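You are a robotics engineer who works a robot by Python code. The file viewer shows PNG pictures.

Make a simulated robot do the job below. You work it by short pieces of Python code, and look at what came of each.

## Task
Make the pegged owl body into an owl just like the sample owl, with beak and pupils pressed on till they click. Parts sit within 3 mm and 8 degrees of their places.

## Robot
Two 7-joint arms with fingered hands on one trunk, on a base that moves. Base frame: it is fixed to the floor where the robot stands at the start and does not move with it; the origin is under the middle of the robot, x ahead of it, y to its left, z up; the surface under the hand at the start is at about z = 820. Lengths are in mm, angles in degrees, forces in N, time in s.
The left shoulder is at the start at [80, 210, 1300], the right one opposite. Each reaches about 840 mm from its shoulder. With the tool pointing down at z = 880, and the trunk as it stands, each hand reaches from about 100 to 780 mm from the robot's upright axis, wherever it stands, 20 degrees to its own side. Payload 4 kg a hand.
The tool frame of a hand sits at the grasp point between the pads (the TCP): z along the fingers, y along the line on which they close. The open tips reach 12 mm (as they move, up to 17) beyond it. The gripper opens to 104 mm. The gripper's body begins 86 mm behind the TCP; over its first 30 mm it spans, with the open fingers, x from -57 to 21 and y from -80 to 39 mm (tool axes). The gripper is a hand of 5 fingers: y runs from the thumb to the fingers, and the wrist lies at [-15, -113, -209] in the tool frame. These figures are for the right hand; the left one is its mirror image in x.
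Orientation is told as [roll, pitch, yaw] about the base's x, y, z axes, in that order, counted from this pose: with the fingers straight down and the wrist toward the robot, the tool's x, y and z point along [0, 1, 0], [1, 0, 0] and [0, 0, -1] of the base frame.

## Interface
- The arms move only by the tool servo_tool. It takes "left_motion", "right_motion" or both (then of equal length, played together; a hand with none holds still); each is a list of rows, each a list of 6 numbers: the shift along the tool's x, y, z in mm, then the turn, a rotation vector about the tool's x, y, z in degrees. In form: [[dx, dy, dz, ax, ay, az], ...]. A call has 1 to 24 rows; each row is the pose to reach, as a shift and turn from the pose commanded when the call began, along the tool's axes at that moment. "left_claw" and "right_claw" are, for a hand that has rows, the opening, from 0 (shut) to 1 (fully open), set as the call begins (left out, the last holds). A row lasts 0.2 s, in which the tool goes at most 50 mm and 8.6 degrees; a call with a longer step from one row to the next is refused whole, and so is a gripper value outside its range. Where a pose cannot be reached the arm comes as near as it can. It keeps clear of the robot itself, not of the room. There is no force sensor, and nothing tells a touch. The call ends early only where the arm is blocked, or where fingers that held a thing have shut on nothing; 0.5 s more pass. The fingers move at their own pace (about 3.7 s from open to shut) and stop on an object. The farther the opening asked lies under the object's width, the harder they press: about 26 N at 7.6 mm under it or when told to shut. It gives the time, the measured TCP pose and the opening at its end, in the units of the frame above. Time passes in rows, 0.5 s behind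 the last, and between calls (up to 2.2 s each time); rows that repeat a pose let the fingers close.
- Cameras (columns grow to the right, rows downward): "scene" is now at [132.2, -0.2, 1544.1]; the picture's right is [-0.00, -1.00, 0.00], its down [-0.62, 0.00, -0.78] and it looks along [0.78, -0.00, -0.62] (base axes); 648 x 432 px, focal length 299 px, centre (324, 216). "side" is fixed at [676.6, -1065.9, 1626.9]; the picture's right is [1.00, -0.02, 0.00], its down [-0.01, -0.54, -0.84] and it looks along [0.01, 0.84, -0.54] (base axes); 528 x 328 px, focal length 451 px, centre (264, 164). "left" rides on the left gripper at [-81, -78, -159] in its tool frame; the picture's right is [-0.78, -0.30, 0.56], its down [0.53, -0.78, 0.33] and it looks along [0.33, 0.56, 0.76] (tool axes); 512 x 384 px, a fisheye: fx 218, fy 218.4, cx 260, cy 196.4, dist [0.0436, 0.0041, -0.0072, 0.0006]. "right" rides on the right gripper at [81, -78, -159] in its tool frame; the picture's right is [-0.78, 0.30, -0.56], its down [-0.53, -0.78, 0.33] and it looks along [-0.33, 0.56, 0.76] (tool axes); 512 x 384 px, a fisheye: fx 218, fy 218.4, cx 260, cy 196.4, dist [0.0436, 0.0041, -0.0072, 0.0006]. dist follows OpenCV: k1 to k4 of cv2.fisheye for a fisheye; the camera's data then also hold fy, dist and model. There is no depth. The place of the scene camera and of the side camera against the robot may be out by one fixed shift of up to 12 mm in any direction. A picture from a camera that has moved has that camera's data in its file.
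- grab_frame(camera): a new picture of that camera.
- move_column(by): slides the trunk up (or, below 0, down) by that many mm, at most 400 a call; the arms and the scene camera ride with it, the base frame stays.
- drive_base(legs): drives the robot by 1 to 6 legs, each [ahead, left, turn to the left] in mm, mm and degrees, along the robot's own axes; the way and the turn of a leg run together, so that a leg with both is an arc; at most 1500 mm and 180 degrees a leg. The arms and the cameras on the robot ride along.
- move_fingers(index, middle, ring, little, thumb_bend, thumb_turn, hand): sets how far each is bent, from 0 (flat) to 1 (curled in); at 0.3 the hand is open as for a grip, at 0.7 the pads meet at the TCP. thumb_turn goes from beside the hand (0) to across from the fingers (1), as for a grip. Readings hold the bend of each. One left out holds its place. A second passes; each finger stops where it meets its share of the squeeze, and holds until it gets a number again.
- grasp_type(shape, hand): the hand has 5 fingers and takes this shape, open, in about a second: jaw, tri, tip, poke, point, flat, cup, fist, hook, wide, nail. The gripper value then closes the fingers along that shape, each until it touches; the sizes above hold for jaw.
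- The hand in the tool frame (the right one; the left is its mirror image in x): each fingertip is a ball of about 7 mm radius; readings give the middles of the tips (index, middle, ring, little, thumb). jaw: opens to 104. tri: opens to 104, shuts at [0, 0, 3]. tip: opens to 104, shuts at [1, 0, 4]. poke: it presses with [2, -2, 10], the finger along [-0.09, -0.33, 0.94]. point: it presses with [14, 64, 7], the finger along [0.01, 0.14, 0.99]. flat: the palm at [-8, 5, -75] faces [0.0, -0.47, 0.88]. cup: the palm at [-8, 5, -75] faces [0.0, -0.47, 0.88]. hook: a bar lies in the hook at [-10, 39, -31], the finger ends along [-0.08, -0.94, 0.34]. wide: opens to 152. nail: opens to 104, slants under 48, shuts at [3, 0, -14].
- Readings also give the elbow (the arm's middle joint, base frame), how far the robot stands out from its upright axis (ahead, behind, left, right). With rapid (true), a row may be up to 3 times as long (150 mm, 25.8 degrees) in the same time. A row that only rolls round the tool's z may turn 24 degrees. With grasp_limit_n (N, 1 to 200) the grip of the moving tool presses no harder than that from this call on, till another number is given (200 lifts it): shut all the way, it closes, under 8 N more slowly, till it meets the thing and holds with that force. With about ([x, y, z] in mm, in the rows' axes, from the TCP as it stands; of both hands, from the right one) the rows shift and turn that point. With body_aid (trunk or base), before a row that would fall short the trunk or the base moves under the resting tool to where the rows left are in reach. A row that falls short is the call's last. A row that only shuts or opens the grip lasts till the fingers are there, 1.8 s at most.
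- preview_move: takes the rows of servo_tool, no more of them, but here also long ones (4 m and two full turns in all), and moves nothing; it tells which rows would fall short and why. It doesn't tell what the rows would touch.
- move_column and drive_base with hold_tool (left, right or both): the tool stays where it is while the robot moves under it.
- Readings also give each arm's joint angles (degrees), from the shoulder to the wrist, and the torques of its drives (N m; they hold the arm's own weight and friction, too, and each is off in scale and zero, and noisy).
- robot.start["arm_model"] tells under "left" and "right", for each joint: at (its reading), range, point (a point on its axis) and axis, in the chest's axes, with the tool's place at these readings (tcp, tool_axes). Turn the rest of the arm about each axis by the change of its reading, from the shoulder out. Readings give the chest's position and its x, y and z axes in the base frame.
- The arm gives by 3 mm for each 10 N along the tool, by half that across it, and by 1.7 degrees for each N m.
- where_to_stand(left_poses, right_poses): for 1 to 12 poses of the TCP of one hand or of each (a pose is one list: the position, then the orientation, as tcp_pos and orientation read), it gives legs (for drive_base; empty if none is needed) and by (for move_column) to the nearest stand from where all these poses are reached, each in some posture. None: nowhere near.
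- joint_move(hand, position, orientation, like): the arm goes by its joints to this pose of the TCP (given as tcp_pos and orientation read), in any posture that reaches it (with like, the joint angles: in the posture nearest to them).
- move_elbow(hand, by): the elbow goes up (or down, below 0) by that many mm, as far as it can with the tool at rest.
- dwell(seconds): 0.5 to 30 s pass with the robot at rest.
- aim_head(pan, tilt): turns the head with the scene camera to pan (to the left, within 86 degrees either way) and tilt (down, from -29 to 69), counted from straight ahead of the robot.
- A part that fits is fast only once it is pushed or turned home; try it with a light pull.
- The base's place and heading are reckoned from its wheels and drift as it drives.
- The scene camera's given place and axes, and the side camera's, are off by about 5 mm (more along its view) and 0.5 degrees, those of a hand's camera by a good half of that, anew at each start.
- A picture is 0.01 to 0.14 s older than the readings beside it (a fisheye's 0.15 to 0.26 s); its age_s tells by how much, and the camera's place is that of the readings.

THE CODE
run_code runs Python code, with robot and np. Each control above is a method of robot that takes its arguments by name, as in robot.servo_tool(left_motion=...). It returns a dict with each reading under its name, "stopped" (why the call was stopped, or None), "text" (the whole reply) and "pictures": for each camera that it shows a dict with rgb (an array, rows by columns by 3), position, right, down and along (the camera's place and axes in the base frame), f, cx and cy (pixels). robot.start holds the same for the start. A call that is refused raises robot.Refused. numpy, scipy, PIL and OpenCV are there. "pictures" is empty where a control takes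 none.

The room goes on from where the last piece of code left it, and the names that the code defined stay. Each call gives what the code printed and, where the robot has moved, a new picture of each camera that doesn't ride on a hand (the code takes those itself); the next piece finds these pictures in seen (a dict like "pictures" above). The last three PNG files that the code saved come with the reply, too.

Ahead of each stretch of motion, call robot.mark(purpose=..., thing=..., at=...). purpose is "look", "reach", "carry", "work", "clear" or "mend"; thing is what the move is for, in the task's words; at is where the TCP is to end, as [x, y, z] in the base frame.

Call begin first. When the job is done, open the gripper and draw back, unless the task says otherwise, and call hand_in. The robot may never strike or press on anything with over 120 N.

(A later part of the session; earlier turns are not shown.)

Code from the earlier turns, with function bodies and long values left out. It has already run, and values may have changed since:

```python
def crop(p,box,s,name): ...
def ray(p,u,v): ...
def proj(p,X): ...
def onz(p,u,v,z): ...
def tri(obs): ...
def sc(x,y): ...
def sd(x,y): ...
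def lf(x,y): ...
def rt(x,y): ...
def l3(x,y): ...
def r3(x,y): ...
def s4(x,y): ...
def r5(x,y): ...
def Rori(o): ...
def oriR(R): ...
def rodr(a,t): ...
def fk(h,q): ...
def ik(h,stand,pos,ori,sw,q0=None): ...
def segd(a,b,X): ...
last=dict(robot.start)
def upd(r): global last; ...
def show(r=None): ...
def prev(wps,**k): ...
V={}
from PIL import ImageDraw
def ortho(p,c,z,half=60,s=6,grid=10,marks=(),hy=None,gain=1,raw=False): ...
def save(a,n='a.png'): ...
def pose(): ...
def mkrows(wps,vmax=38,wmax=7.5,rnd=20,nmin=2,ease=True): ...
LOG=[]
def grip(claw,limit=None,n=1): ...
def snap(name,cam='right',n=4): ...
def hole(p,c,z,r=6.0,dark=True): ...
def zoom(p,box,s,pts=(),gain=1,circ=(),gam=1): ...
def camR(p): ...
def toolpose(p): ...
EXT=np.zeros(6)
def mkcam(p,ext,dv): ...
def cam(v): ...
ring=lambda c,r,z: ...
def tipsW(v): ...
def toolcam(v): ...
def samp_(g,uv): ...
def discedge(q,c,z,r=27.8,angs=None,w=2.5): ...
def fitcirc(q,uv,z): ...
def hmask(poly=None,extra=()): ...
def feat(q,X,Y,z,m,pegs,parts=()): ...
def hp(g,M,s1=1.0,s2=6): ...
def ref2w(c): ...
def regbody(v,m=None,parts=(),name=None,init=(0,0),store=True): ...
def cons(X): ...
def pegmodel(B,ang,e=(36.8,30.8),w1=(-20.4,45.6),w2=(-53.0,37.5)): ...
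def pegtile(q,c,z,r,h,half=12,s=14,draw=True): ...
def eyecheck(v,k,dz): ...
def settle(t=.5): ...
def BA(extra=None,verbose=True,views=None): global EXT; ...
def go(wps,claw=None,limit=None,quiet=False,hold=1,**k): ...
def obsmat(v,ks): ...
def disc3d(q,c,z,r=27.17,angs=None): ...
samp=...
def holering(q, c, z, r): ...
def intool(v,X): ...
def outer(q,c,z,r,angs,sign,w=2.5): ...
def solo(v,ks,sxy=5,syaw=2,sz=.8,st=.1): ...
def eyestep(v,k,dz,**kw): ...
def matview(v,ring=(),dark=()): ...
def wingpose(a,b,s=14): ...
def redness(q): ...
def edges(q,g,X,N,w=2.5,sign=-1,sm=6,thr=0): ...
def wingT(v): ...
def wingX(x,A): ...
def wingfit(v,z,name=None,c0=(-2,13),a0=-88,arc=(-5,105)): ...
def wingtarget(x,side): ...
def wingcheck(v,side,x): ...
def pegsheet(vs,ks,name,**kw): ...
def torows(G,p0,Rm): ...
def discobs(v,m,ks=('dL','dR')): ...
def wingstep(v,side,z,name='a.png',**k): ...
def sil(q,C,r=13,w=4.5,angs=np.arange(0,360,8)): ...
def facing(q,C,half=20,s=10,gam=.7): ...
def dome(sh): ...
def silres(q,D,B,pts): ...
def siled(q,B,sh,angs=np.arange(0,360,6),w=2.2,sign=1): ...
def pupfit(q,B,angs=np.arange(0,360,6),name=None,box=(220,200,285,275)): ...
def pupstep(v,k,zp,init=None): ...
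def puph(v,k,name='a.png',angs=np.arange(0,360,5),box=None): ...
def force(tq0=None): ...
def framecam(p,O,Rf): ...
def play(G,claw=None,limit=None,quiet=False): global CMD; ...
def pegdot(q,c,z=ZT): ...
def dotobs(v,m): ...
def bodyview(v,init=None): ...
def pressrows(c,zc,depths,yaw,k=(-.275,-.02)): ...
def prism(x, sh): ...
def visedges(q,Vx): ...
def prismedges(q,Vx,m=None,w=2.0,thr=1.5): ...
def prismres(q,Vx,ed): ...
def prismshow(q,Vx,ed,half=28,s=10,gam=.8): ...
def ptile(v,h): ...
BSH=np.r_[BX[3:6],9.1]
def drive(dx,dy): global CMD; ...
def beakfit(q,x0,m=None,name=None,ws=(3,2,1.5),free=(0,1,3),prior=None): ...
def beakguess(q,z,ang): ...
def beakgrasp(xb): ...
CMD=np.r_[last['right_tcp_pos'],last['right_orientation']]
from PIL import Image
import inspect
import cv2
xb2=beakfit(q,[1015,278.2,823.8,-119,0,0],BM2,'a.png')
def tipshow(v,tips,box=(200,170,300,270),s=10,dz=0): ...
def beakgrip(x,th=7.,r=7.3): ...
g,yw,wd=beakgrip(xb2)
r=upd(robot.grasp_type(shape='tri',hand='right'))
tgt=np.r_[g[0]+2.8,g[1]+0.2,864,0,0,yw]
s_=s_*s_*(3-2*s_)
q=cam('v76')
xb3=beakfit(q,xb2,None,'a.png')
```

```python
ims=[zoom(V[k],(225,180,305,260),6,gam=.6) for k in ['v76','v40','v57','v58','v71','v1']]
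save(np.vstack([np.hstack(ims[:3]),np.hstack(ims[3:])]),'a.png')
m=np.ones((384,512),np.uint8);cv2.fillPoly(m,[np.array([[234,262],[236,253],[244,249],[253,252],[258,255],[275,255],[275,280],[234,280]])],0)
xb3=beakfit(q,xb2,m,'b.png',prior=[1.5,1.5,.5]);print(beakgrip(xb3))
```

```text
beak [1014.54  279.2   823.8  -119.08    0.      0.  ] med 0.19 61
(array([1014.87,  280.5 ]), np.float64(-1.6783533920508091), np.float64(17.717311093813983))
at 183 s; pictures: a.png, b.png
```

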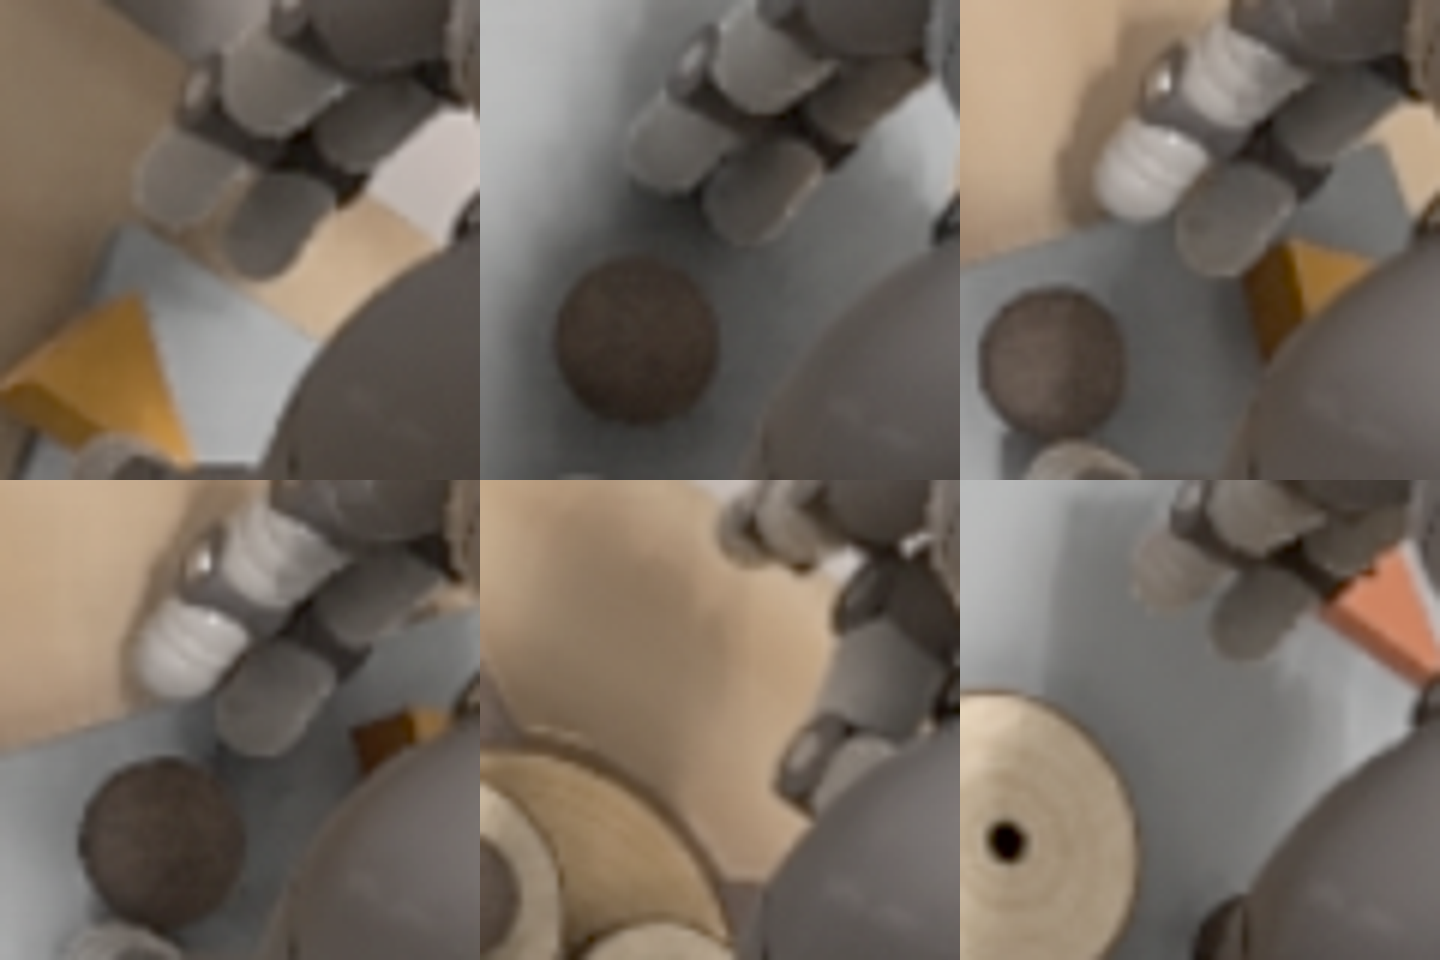

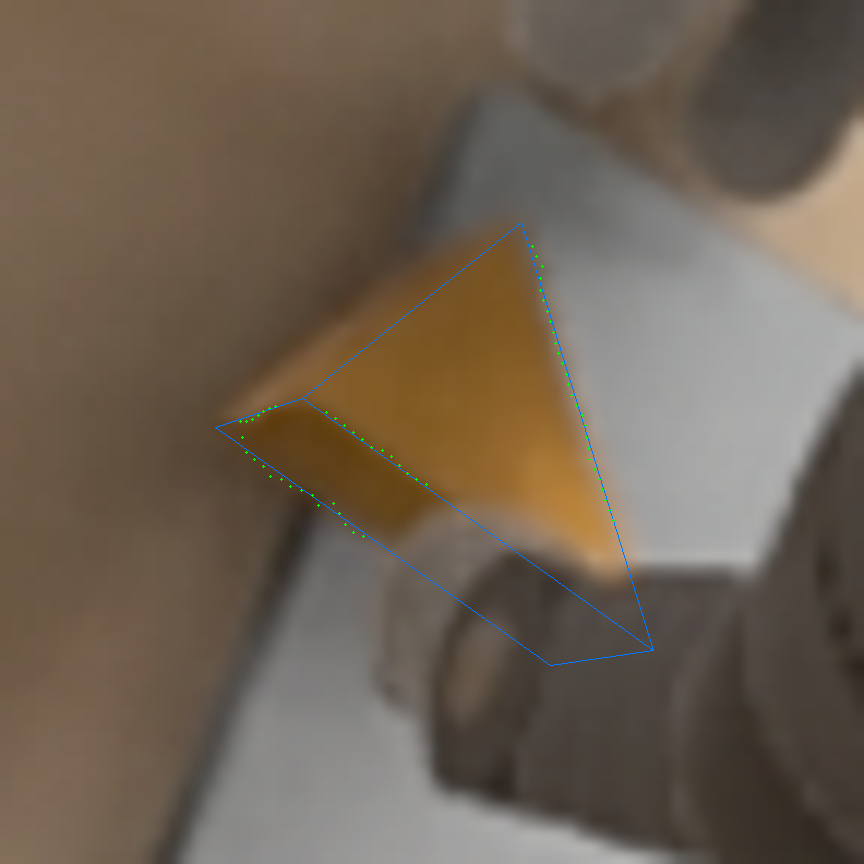

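```python
go([([1016.5,280.1,843.8],-1.6)],vmax=7,hold=1)
snap('v77');q=cam('v77');print(q['T'])
xb4=beakfit(q,xb2,m,'a.png',prior=[1.5,1.5,.5]);print(beakgrip(xb4));print([intool('v77',p_).round(1) for p_ in prism(xb4,BSH)[3:]])
save(tipshow('v77',[last['right_fingertips'][i] for i in (0,1,4)]),'b.png')
```

```text
t 183.8 stop None pos [1015.2, 280.6, 845.4] ori [0.2, 0.0, -1.6] w 34.1 elbow [610.6, 220.4, 1130.7] q [28.4, 41.4, 13.8, 30.5, -20.8, -35.1, 18.1] tq [0.2, 19.53, -0.46, 6.01, -0.24, 0.98, 0.1] chest [234.9, 257.4, 1369.3]
  cmd [1016.5  280.1  843.8    0.     0.    -1.6] err [-1.3  0.5  1.6  0.2  0.   0. ] tips [[7.4, 24.0, 4.6], [-9.8, 23.3, 3.5], [-0.2, -25.1, 2.7]]
[1015.16  279.91  844.44]
beak [1013.35  279.07  823.8  -118.77    0.      0.  ] med 0.14 85
(array([1013.68,  280.36]), np.float64(-1.3670158793287044), np.float64(17.717311093813983))
[array([ 1.2, 14. ,  4.2]), array([13.2, -9.3,  4.2]), array([-24.1, -13.6,   4. ])]
at 184 s; pictures: scene, side, a.png, b.png
```

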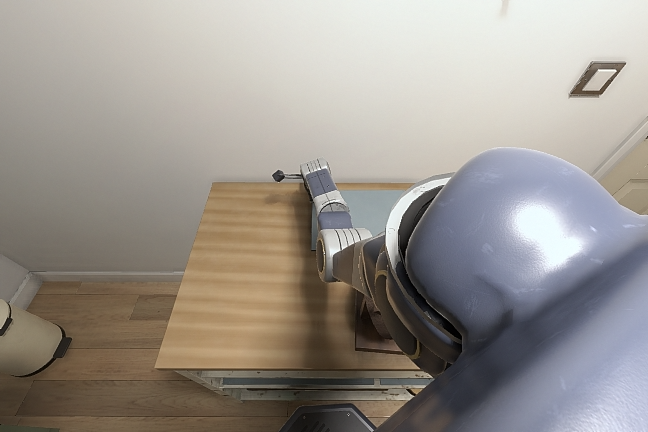

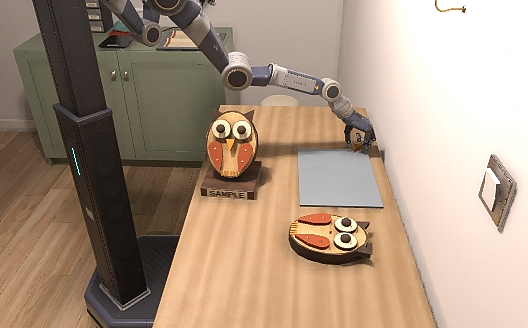

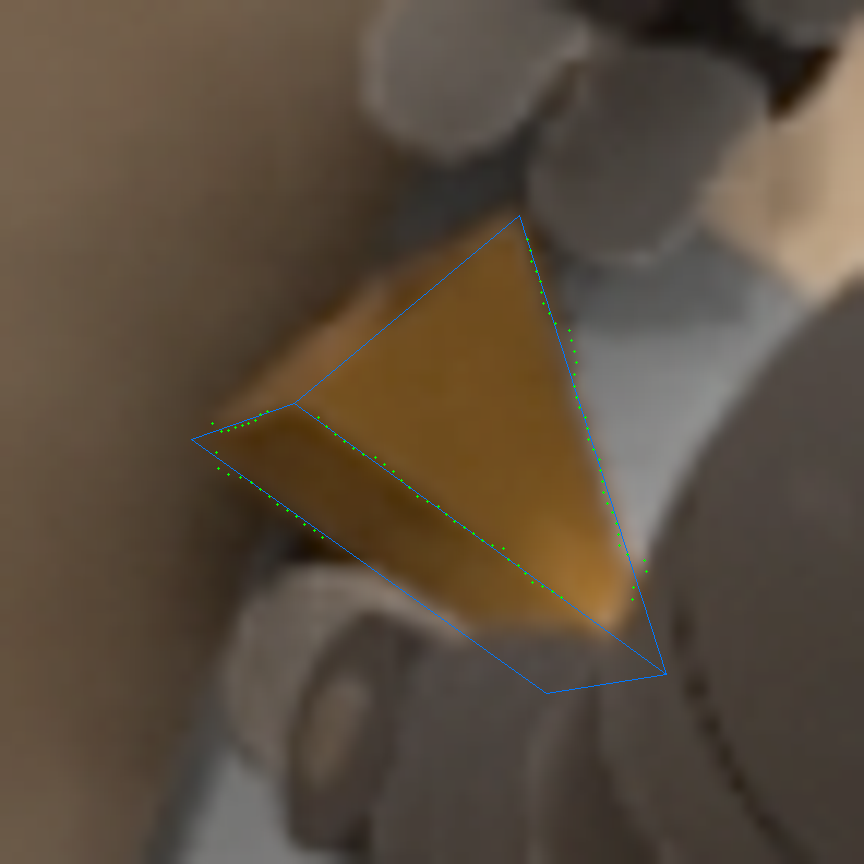

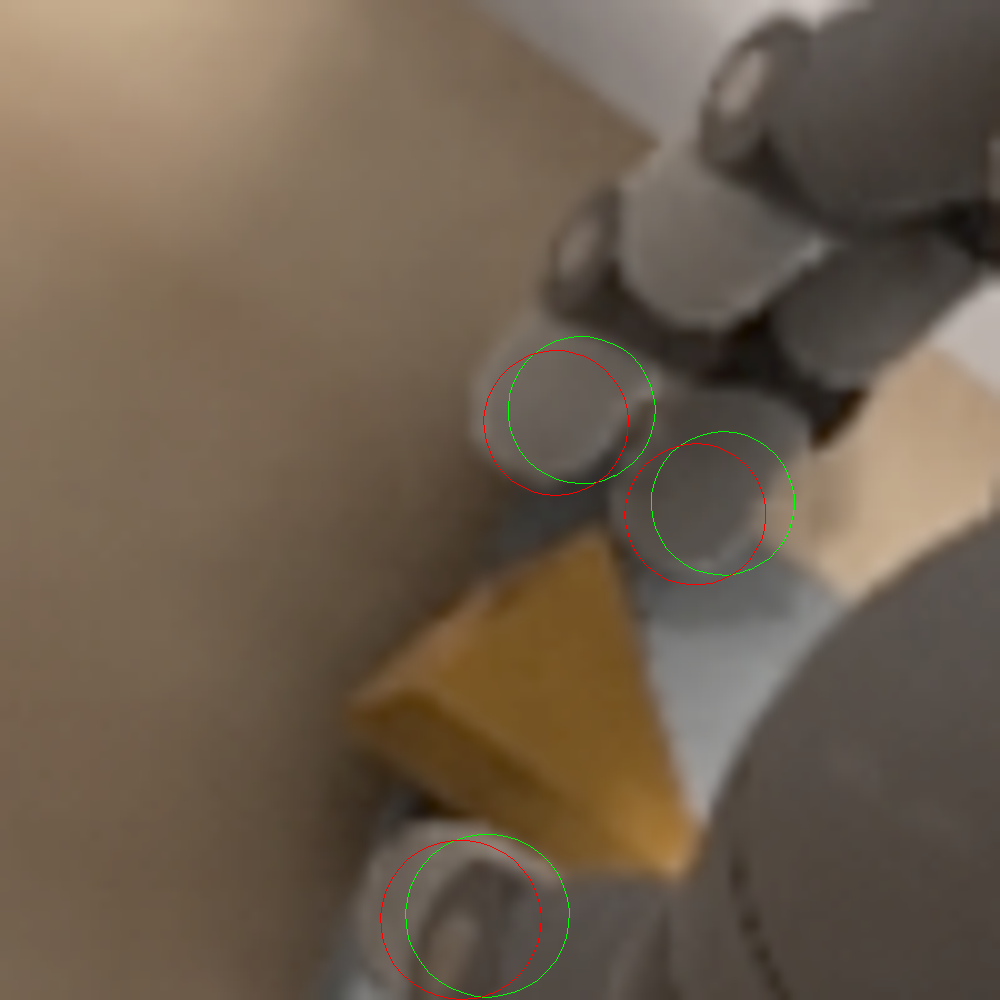

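```python
c_=CMD+[-.4,0,-1.3,0,0,0]
play([c_]*6,claw=.13,limit=8)
snap('v78');q=cam('v78');print(q['T'],last['right_bend'])
save(tipshow('v78',[last['right_fingertips'][i] for i in (0,1,4)]),'b.png')
```

```text
t 185.5 stop None pos [1015.0, 279.5, 843.6] ori [0.1, 0.1, -1.5] w 13.5 elbow [612.5, 221.0, 1131.2] q [28.5, 41.6, 13.8, 29.9, -21.0, -34.8, 18.4] tq [0.44, 20.16, -0.41, 5.87, -0.16, 0.93, 0.07] chest [234.8, 257.4, 1369.3]
  cmd [1016.1  280.1  842.5    0.     0.    -1.6] err [-1.1 -0.6  1.1  0.1  0.1  0.1] tips [[9.3, 11.7, 4.3], [-9.9, 14.0, 4.3], [0.1, -15.3, 3.6]]
[1015.84  280.84  842.65] [0.67, 0.65, 1.0, 1.0, 0.64, 1.0]
at 185 s; pictures: scene, side, b.png
```

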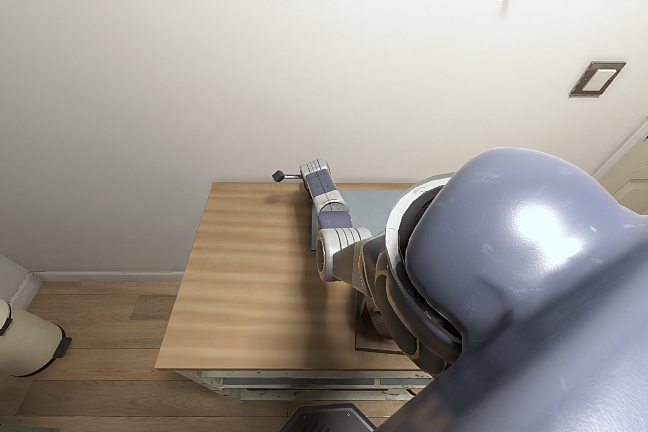

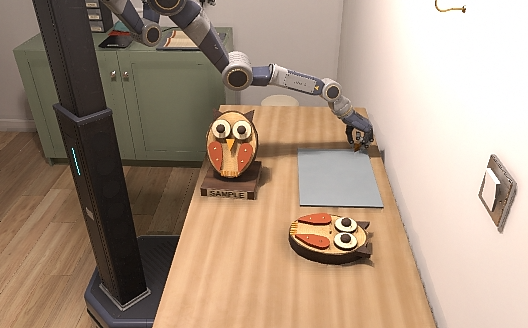

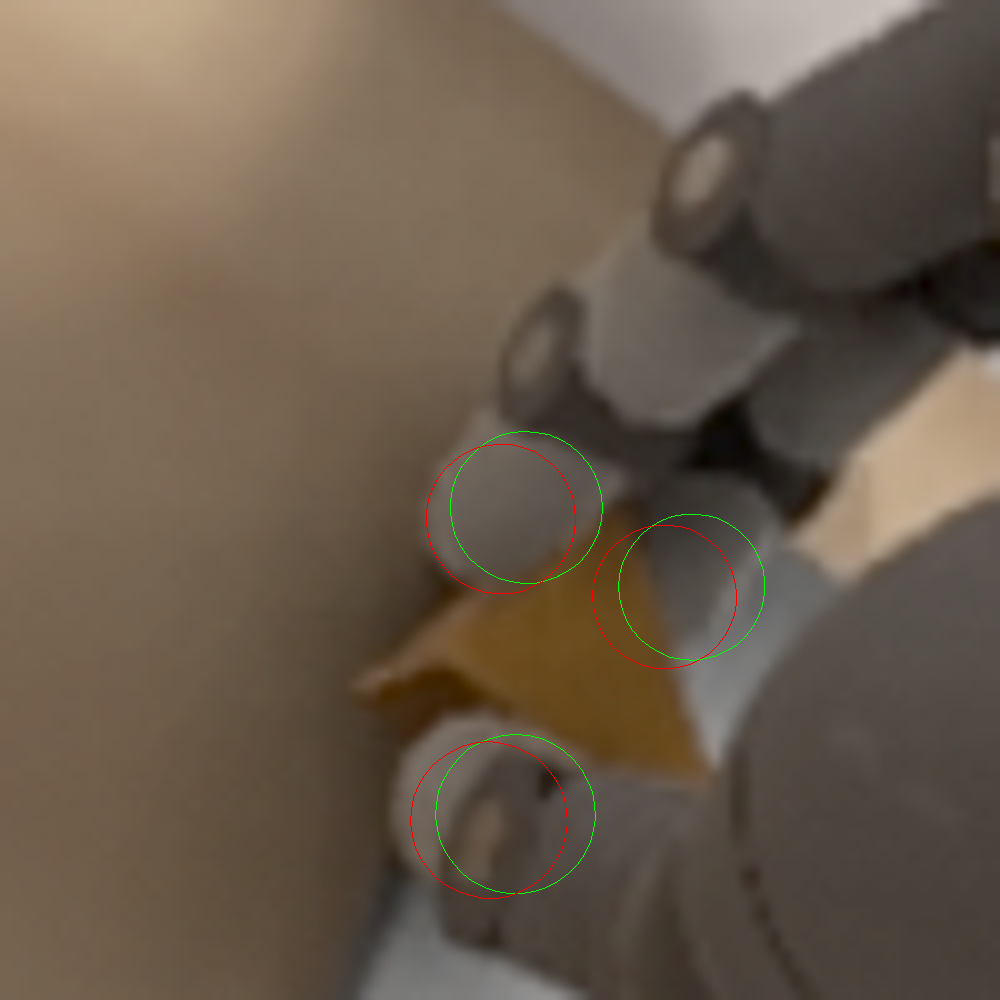

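```python
robot.mark(purpose='carry',thing='beak',at=[865.,-189.,872.])
go([([1016,279.5,852],-1.6),([1010,262,862],-4)],vmax=9,rnd=3,hold=0)
snap('v79');q=cam('v79');print(q['T'],last['right_bend'])
save(np.hstack([zoom(V[k],(225,200,290,270),11,gam=.6) for k in ['v78','v79']]),'a.png')
```

```text
t 187.2 stop None pos [1007.9, 262.2, 863.7] ori [0.3, 0.0, -3.9] w 13.8 elbow [596.9, 217.8, 1123.2] q [28.4, 37.9, 14.7, 40.1, -19.1, -41.0, 16.6] tq [0.5, 19.16, -0.48, 5.96, -0.22, 0.92, 0.05] chest [234.8, 257.3, 1369.3]
  cmd [1010.  262.  862.    0.    0.   -4.] err [-2.1  0.2  1.7  0.3  0.   0.1] tips [[9.3, 11.7, 4.3], [-9.9, 14.0, 4.3], [1.1, -14.2, 3.1]]
[1009.69  262.37  862.72] [0.67, 0.65, 0.98, 0.99, 0.64, 1.0]
at 187 s; pictures: scene, side, a.png
```

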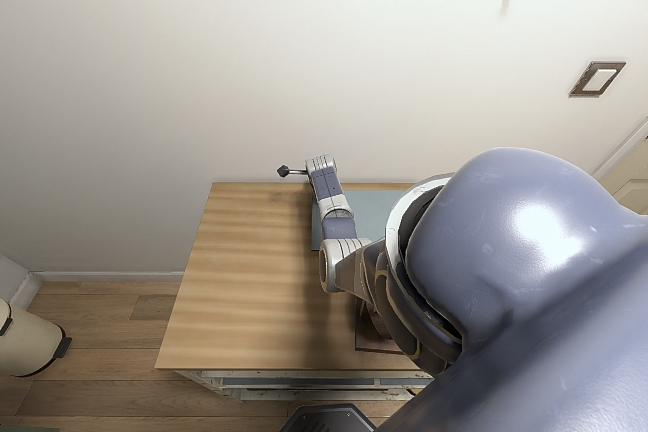

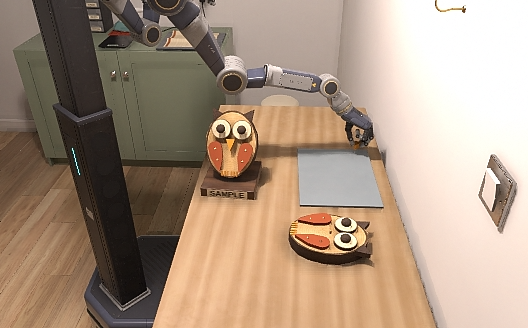

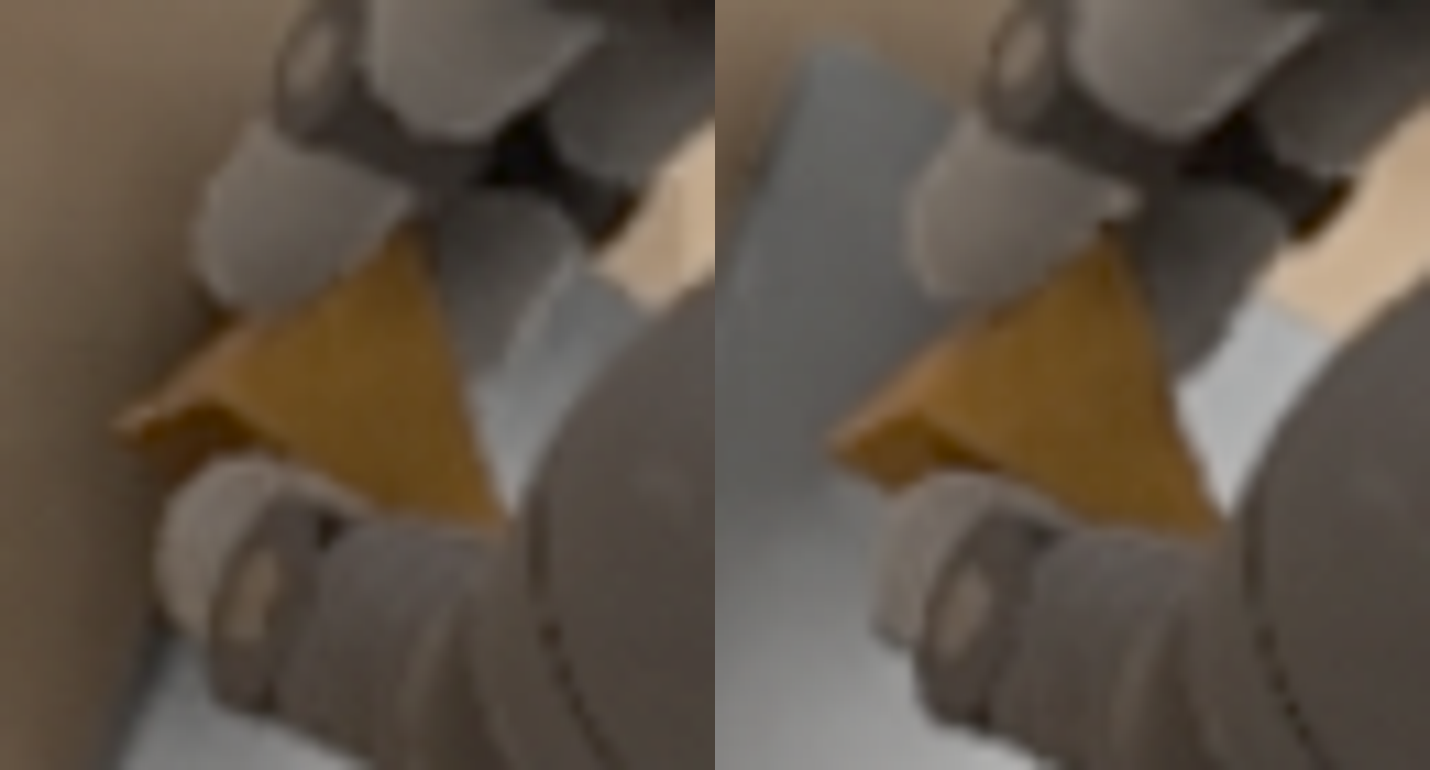

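```python
GM=np.ones((384,512),np.uint8)
cv2.fillPoly(GM,[np.array([[238,252],[240,244],[246,240],[252,241],[260,245],[269,245],[272,236],[290,225],[290,280],[238,280]])],0)
cv2.fillPoly(GM,[np.array([[240,222],[244,229],[251,230],[256,226],[259,220],[250,210]])],0)
for k,n in (('v78','a.png'),('v79','b.png')):
    qt=toolcam(k)
    xh=beakfit(qt,[1,-1,-19.,-114,0,0],GM,None)
    xh_=beakfit(qt,xh,GM,n,free=(0,1,2,3,4,5),prior=[5,5,1,5,3,3])
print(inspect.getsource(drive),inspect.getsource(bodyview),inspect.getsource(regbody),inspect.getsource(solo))
```

```text
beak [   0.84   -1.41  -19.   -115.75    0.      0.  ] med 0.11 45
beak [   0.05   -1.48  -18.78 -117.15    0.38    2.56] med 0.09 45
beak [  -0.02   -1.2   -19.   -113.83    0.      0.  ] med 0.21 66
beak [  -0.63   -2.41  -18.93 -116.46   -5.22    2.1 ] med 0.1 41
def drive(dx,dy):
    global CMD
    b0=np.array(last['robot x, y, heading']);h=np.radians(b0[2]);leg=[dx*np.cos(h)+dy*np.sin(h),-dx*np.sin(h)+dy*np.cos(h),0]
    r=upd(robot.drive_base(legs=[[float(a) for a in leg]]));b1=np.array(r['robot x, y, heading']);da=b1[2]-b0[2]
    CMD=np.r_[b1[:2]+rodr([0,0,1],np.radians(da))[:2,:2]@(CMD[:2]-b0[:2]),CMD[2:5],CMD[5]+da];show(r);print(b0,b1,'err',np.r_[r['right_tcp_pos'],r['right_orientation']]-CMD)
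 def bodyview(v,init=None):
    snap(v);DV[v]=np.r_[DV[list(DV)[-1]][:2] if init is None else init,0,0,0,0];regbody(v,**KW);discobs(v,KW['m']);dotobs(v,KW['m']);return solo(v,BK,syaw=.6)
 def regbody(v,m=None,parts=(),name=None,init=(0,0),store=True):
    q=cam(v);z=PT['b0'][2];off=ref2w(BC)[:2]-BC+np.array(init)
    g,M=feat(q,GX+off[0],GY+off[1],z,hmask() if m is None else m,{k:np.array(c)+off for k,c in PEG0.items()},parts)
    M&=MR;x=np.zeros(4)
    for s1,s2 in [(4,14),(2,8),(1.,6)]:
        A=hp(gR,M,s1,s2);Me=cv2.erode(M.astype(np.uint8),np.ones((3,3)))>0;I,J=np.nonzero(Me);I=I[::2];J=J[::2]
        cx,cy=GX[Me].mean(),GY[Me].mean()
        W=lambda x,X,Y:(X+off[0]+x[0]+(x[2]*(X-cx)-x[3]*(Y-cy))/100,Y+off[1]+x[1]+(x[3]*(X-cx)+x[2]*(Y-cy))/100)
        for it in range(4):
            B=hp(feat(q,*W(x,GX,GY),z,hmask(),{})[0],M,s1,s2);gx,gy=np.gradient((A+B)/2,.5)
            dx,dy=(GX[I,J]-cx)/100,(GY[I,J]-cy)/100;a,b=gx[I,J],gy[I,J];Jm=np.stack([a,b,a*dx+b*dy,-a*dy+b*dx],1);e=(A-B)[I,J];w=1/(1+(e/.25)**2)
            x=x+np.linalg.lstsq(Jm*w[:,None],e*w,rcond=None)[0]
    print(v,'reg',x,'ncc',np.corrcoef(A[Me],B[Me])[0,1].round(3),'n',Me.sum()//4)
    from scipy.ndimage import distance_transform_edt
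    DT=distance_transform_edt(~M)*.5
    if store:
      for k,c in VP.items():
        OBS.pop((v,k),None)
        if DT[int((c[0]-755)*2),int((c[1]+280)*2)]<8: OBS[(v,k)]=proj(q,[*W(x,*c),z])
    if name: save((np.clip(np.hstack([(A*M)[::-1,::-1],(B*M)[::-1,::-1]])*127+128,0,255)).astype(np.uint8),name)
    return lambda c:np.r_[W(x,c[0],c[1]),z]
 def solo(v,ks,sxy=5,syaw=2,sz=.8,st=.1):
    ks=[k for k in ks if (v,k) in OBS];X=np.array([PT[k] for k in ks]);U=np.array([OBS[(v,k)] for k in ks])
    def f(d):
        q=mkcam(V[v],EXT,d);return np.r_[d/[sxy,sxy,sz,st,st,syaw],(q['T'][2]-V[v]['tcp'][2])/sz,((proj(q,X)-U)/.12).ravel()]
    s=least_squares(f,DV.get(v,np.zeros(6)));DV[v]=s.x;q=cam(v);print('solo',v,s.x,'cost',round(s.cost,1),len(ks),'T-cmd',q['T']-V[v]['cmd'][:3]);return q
at 187 s; pictures: a.png, b.png
```

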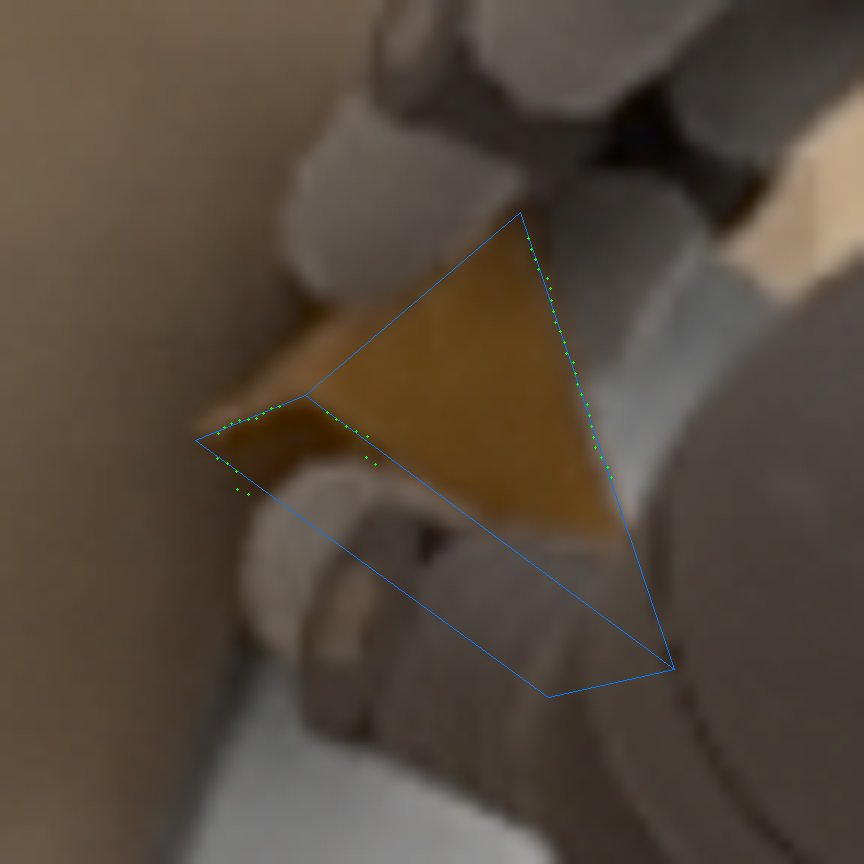

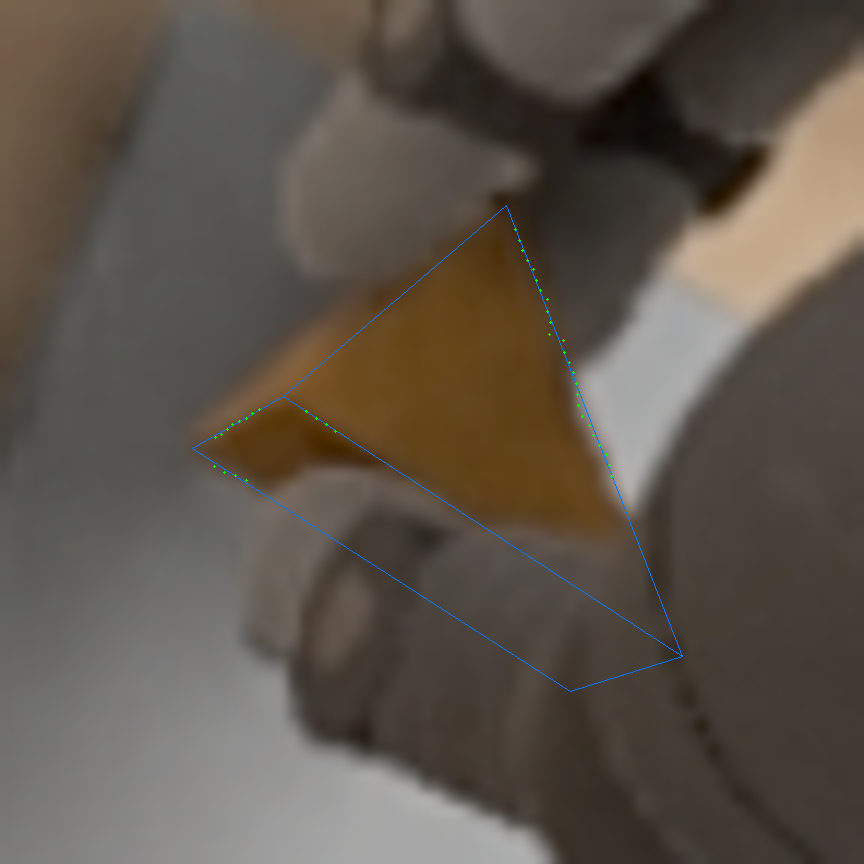

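```python
for c_,m_,r in LOG[-10:]: print(round(r['time'],1),m_,r['right_gripper_width'],r['right_fingertips'][2],r['right_fingertips'][3],r['right_elbow'],r['robot x, y, heading'])
for pos,yw_ in [([995,251,965],-30),([1005,240,930],-30),([1005,230,900],-30),([990,220,930],-45)]:
    o=[]
    for sw in (-10,0,10,20):
        qq,d,E,W=ik('right',(235.2,252.8,45.3,1369.3),pos,[0,0,yw_],sw)
        o.append((sw,round(d),E.round(),round(min(segd(E+[-15*t,-270*t,0],W+[-15*t,-270*t,0],samp) for t in np.linspace(0,1,12)))))
    print(pos,o)
for sw in (-10,0,10,20): print(sw,ik('right',(235.2,252.8,45.3,1369.3),CMD[:3],CMD[3:],sw)[:3])
```

```text
162.7 [ 906.3 -165.3  881.6   -0.1    0.1   -5. ] 35.4 [-25.1, -6.9, -57.2] [-35.8, -6.6, -62.8] [511.4, -91.4, 1013.9] [214.8, -22.4, 45.2]
166.8 [973.3 -26.  966.8   0.    0.2 -30.3] 32.5 [-25.2, -7.1, -55.7] [-36.1, -7.8, -63.6] [573.5, -32.4, 1124.5] [214.8, -22.4, 45.2]
171.1 [1001.3  248.1  866.8   -0.1    0.2  -30.2] 35.6 [-24.6, -7.2, -55.0] [-36.4, -8.0, -62.1] [600.3, 235.1, 1130.5] [235.2, 252.8, 45.3]
172.7 [1002.   247.2  841.8   -0.1    0.2  -30.1] 35.6 [-24.6, -7.2, -55.0] [-36.4, -8.0, -62.1] [611.0, 234.6, 1133.9] [235.2, 252.8, 45.3]
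175.3 [1002.1  247.1  842.    -0.1    0.2  -30.1] 0.0 [-25.5, -7.1, -56.1] [-36.4, -8.0, -62.1] [610.7, 233.7, 1135.8] [235.2, 252.8, 45.3]
176.8 [996.6 260.6 870.3  -0.2  -0.1 -16.8] 36.5 [-24.9, -6.2, -55.4] [-35.8, -8.3, -62.1] [588.8, 225.4, 1120.6] [235.2, 252.8, 45.3]
182.5 [1017.4  279.2  865.1    0.2    0.    -1.5] 34.1 [-24.9, -6.2, -55.4] [-37.2, -8.4, -61.1] [607.7, 222.7, 1128.3] [235.2, 252.8, 45.3]
183.8 [1015.2  280.6  845.4    0.2    0.    -1.6] 34.1 [-24.9, -6.2, -55.4] [-37.2, -8.4, -61.1] [610.6, 220.4, 1130.7] [235.2, 252.8, 45.3]
185.5 [1015.   279.5  843.6    0.1    0.1   -1.5] 13.5 [-25.7, -5.9, -62.5] [-36.0, -6.6, -68.2] [612.5, 221.0, 1131.2] [235.2, 252.8, 45.3]
187.2 [1007.9  262.2  863.7    0.3    0.    -3.9] 13.8 [-24.7, -5.7, -60.2] [-35.8, -8.6, -65.4] [596.9, 217.8, 1123.2] [235.2, 252.8, 45.3]
[995, 251, 965] [(-10, 507, array([ 598.,  238., 1125.]), 96), (0, 507, array([ 605.,  211., 1122.]), 93), (10, 507, array([ 614.,  184., 1125.]), 93), (20, 507, array([ 625.,  159., 1131.]), 97)]
[1005, 240, 930] [(-10, 527, array([ 603.,  231., 1126.]), 88), (0, 527, array([ 609.,  207., 1124.]), 87), (10, 527, array([ 616.,  183., 1126.]), 88), (20, 527, array([ 625.,  160., 1132.]), 92)]
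[1005, 230, 900] [(-10, 539, array([ 603.,  225., 1124.]), 79), (0, 539, array([ 607.,  203., 1122.]), 79), (10, 539, array([ 614.,  180., 1124.]), 81), (20, 539, array([ 622.,  159., 1129.]), 85)]
[990, 220, 930] [(-10, 529, array([ 604.,  233., 1127.]), 89), (0, 529, array([ 610.,  209., 1125.]), 88), (10, 529, array([ 617.,  185., 1127.]), 89), (20, 529, array([ 627.,  163., 1133.]), 93)]
-10 (array([ 28.42,  37.88,  13.61,  39.32, -19.75, -40.82,  18.16]), np.float64(552.1679255087714), array([ 601.73,  216.23, 1121.18]))
0 (array([ 33.88,  37.48,  -0.14,  39.31, -13.99, -41.79,  23.03]), np.float64(552.1679255087714), array([ 604.93,  195.64, 1119.66]))
10 (array([ 39.34,  37.89, -13.88,  39.31,  -8.22, -42.44,  27.95]), np.float64(552.1679255087714), array([ 610.06,  175.46, 1121.19]))
20 (array([ 44.39,  39.08, -27.26,  39.31,  -2.44, -42.75,  32.9 ]), np.float64(552.1679255087714), array([ 616.95,  156.28, 1125.75]))
at 187 s; pictures: none, as the robot has not moved
```

```python
go([([997,220,945],-45)],vmax=22,wmax=6.5,hold=0)
snap('v80');print(last['right_bend'],last['right_fingertips'])
save(np.hstack([zoom(V[k],(225,200,290,270),11,gam=.6) for k in ['v79','v80']]),'a.png')
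E=np.array(last['right_elbow']);W=np.array(last['right_tcp_pos'])+Rori(last['right_orientation'])@[-15,-113,-209]
print(min(segd(E+[-15*t,-270*t,0],W+[-15*t,-270*t,0],samp) for t in np.linspace(0,1,20)))
```

```text
t 189.5 stop None pos [997.2, 219.9, 946.6] ori [0.1, -0.3, -44.8] w 12.5 elbow [604.0, 241.5, 1135.7] q [22.3, 42.1, 17.7, 49.7, -43.2, -69.4, 60.2] tq [0.56, 20.4, -1.21, 5.42, -0.87, 0.53, 0.03] chest [234.7, 257.4, 1369.3]
  cmd [997. 220. 945.   0.   0. -45.] err [ 0.2 -0.1  1.6  0.1 -0.3  0.2] tips [[9.3, 11.7, 4.3], [-8.4, 12.2, 4.4], [-0.4, -15.2, 3.7]]
[0.66, 0.65, 0.99, 1.0, 0.64, 1.0] [[9.3, 11.7, 4.3], [-8.4, 12.2, 4.4], [-25.2, -6.0, -61.1], [-37.1, -6.5, -65.8], [-0.4, -15.2, 3.7]]
99.05912316622928
at 189 s; pictures: scene, side, a.png
```

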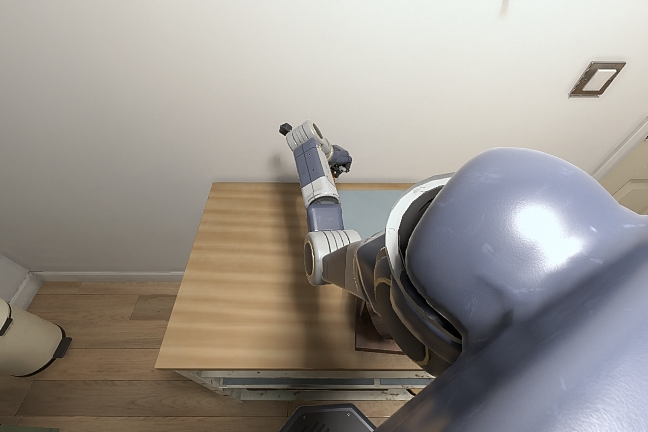

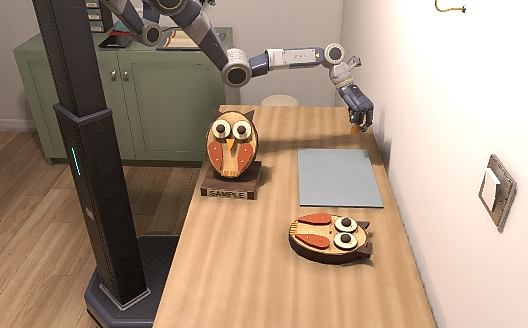

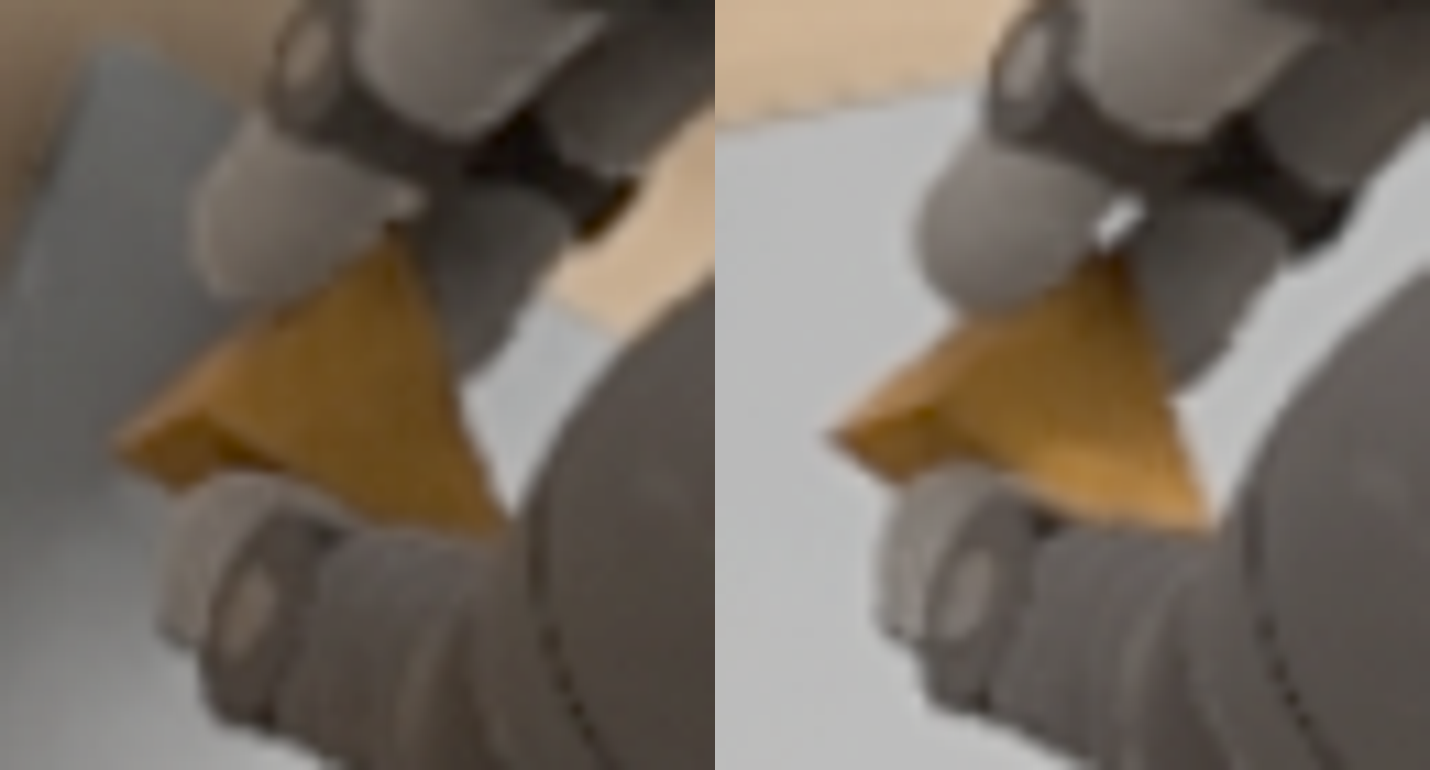

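```python
drive(-17,-270)
snap('v81');print(last['right_bend'],last['right_fingertips'])
save(np.hstack([zoom(V[k],(225,200,290,270),11,gam=.6) for k in ['v80','v81']]),'a.png');crop(V['v81'],(0,0,512,384),2,'b.png')
for c_,m_,r in LOG:
    if m_[5]<-60: print(round(r['time'],1),m_,r['right_elbow'],r['chest position'],r['right_joint angles'])
```

```text
t 192.0 stop None pos [981.1, -47.8, 946.0] ori [0.1, -0.1, -44.5] w 11.1 elbow [588.1, -26.1, 1135.1] q [22.3, 42.1, 17.7, 49.8, -43.2, -69.6, 60.0] tq [0.3, 20.32, -1.39, 5.46, -0.99, 0.61, 0.11] chest [218.5, -14.0, 1371.3]
[235.2 252.8  45.3] [218.4 -14.6  45.7] err [ 0.69 -5.72  1.    0.1  -0.1   0.1 ]
[0.66, 0.65, 0.96, 0.97, 0.65, 1.0] [[9.0, 11.0, 3.3], [-8.0, 13.6, 3.3], [-24.8, -6.9, -56.9], [-36.0, -8.4, -62.4], [-0.4, -15.2, 3.7]]
61.7 [ 822.1 -227.8  883.1   -0.1    0.2 -115.7] [566.0, -59.7, 1043.8] [216.7, -19.1, 1300.0] [28.3, 34.7, 31.0, 65.4, -53.7, -103.4, 98.2]
63.1 [ 825.1 -228.2  877.5   -0.1    0.2 -115.7] [567.2, -56.6, 1046.0] [216.7, -19.2, 1300.0] [28.7, 34.9, 31.0, 64.3, -53.6, -102.5, 98.7]
64.4 [ 822.1 -227.4  871.3   -0.1    0.  -115.2] [563.5, -57.2, 1043.4] [216.7, -19.3, 1300.0] [28.5, 34.3, 31.0, 63.9, -53.4, -101.8, 99.0]
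65.7 [ 823.8 -229.9  866.8    0.     0.  -115.2] [563.5, -57.7, 1041.3] [215.4, -20.1, 1300.0] [28.7, 34.3, 31.1, 62.7, -53.2, -100.7, 99.9]
67.2 [ 822.8 -229.3  866.    -0.1    0.2 -115.1] [563.5, -57.7, 1041.3] [215.6, -20.2, 1299.9] [28.7, 34.2, 31.2, 62.7, -53.1, -100.7, 99.8]
68.4 [ 824.  -229.2  903.7   -0.1    0.1 -115.1] [571.4, -52.8, 1046.1] [216.9, -20.5, 1299.7] [28.4, 35.7, 30.3, 68.0, -54.5, -105.7, 95.3]
83.9 [ 837.3 -144.2  878.8   -0.1    0.1  -85.9] [520.6, -52.4, 1021.1] [216.6, -19.5, 1300.6] [17.4, 26.2, 24.4, 75.2, -47.8, -97.1, 84.4]
85.4 [ 837.9 -145.2  873.    -0.2    0.1  -86.4] [519.6, -51.6, 1023.8] [216.3, -19.7, 1300.6] [17.5, 26.6, 24.5, 73.5, -47.9, -96.5, 85.6]
86.9 [ 836.8 -144.1  865.9   -0.1    0.   -85.9] [515.5, -49.1, 1023.6] [216.5, -19.4, 1300.6] [17.5, 25.9, 24.5, 73.0, -47.6, -95.4, 86.0]
88.4 [ 836.4 -143.8  865.5   -0.2    0.   -85.9] [515.5, -49.1, 1023.6] [216.4, -19.4, 1300.6] [17.4, 25.9, 24.5, 72.9, -47.6, -95.4, 86.0]
at 192 s; pictures: scene, side, a.png, b.png
```

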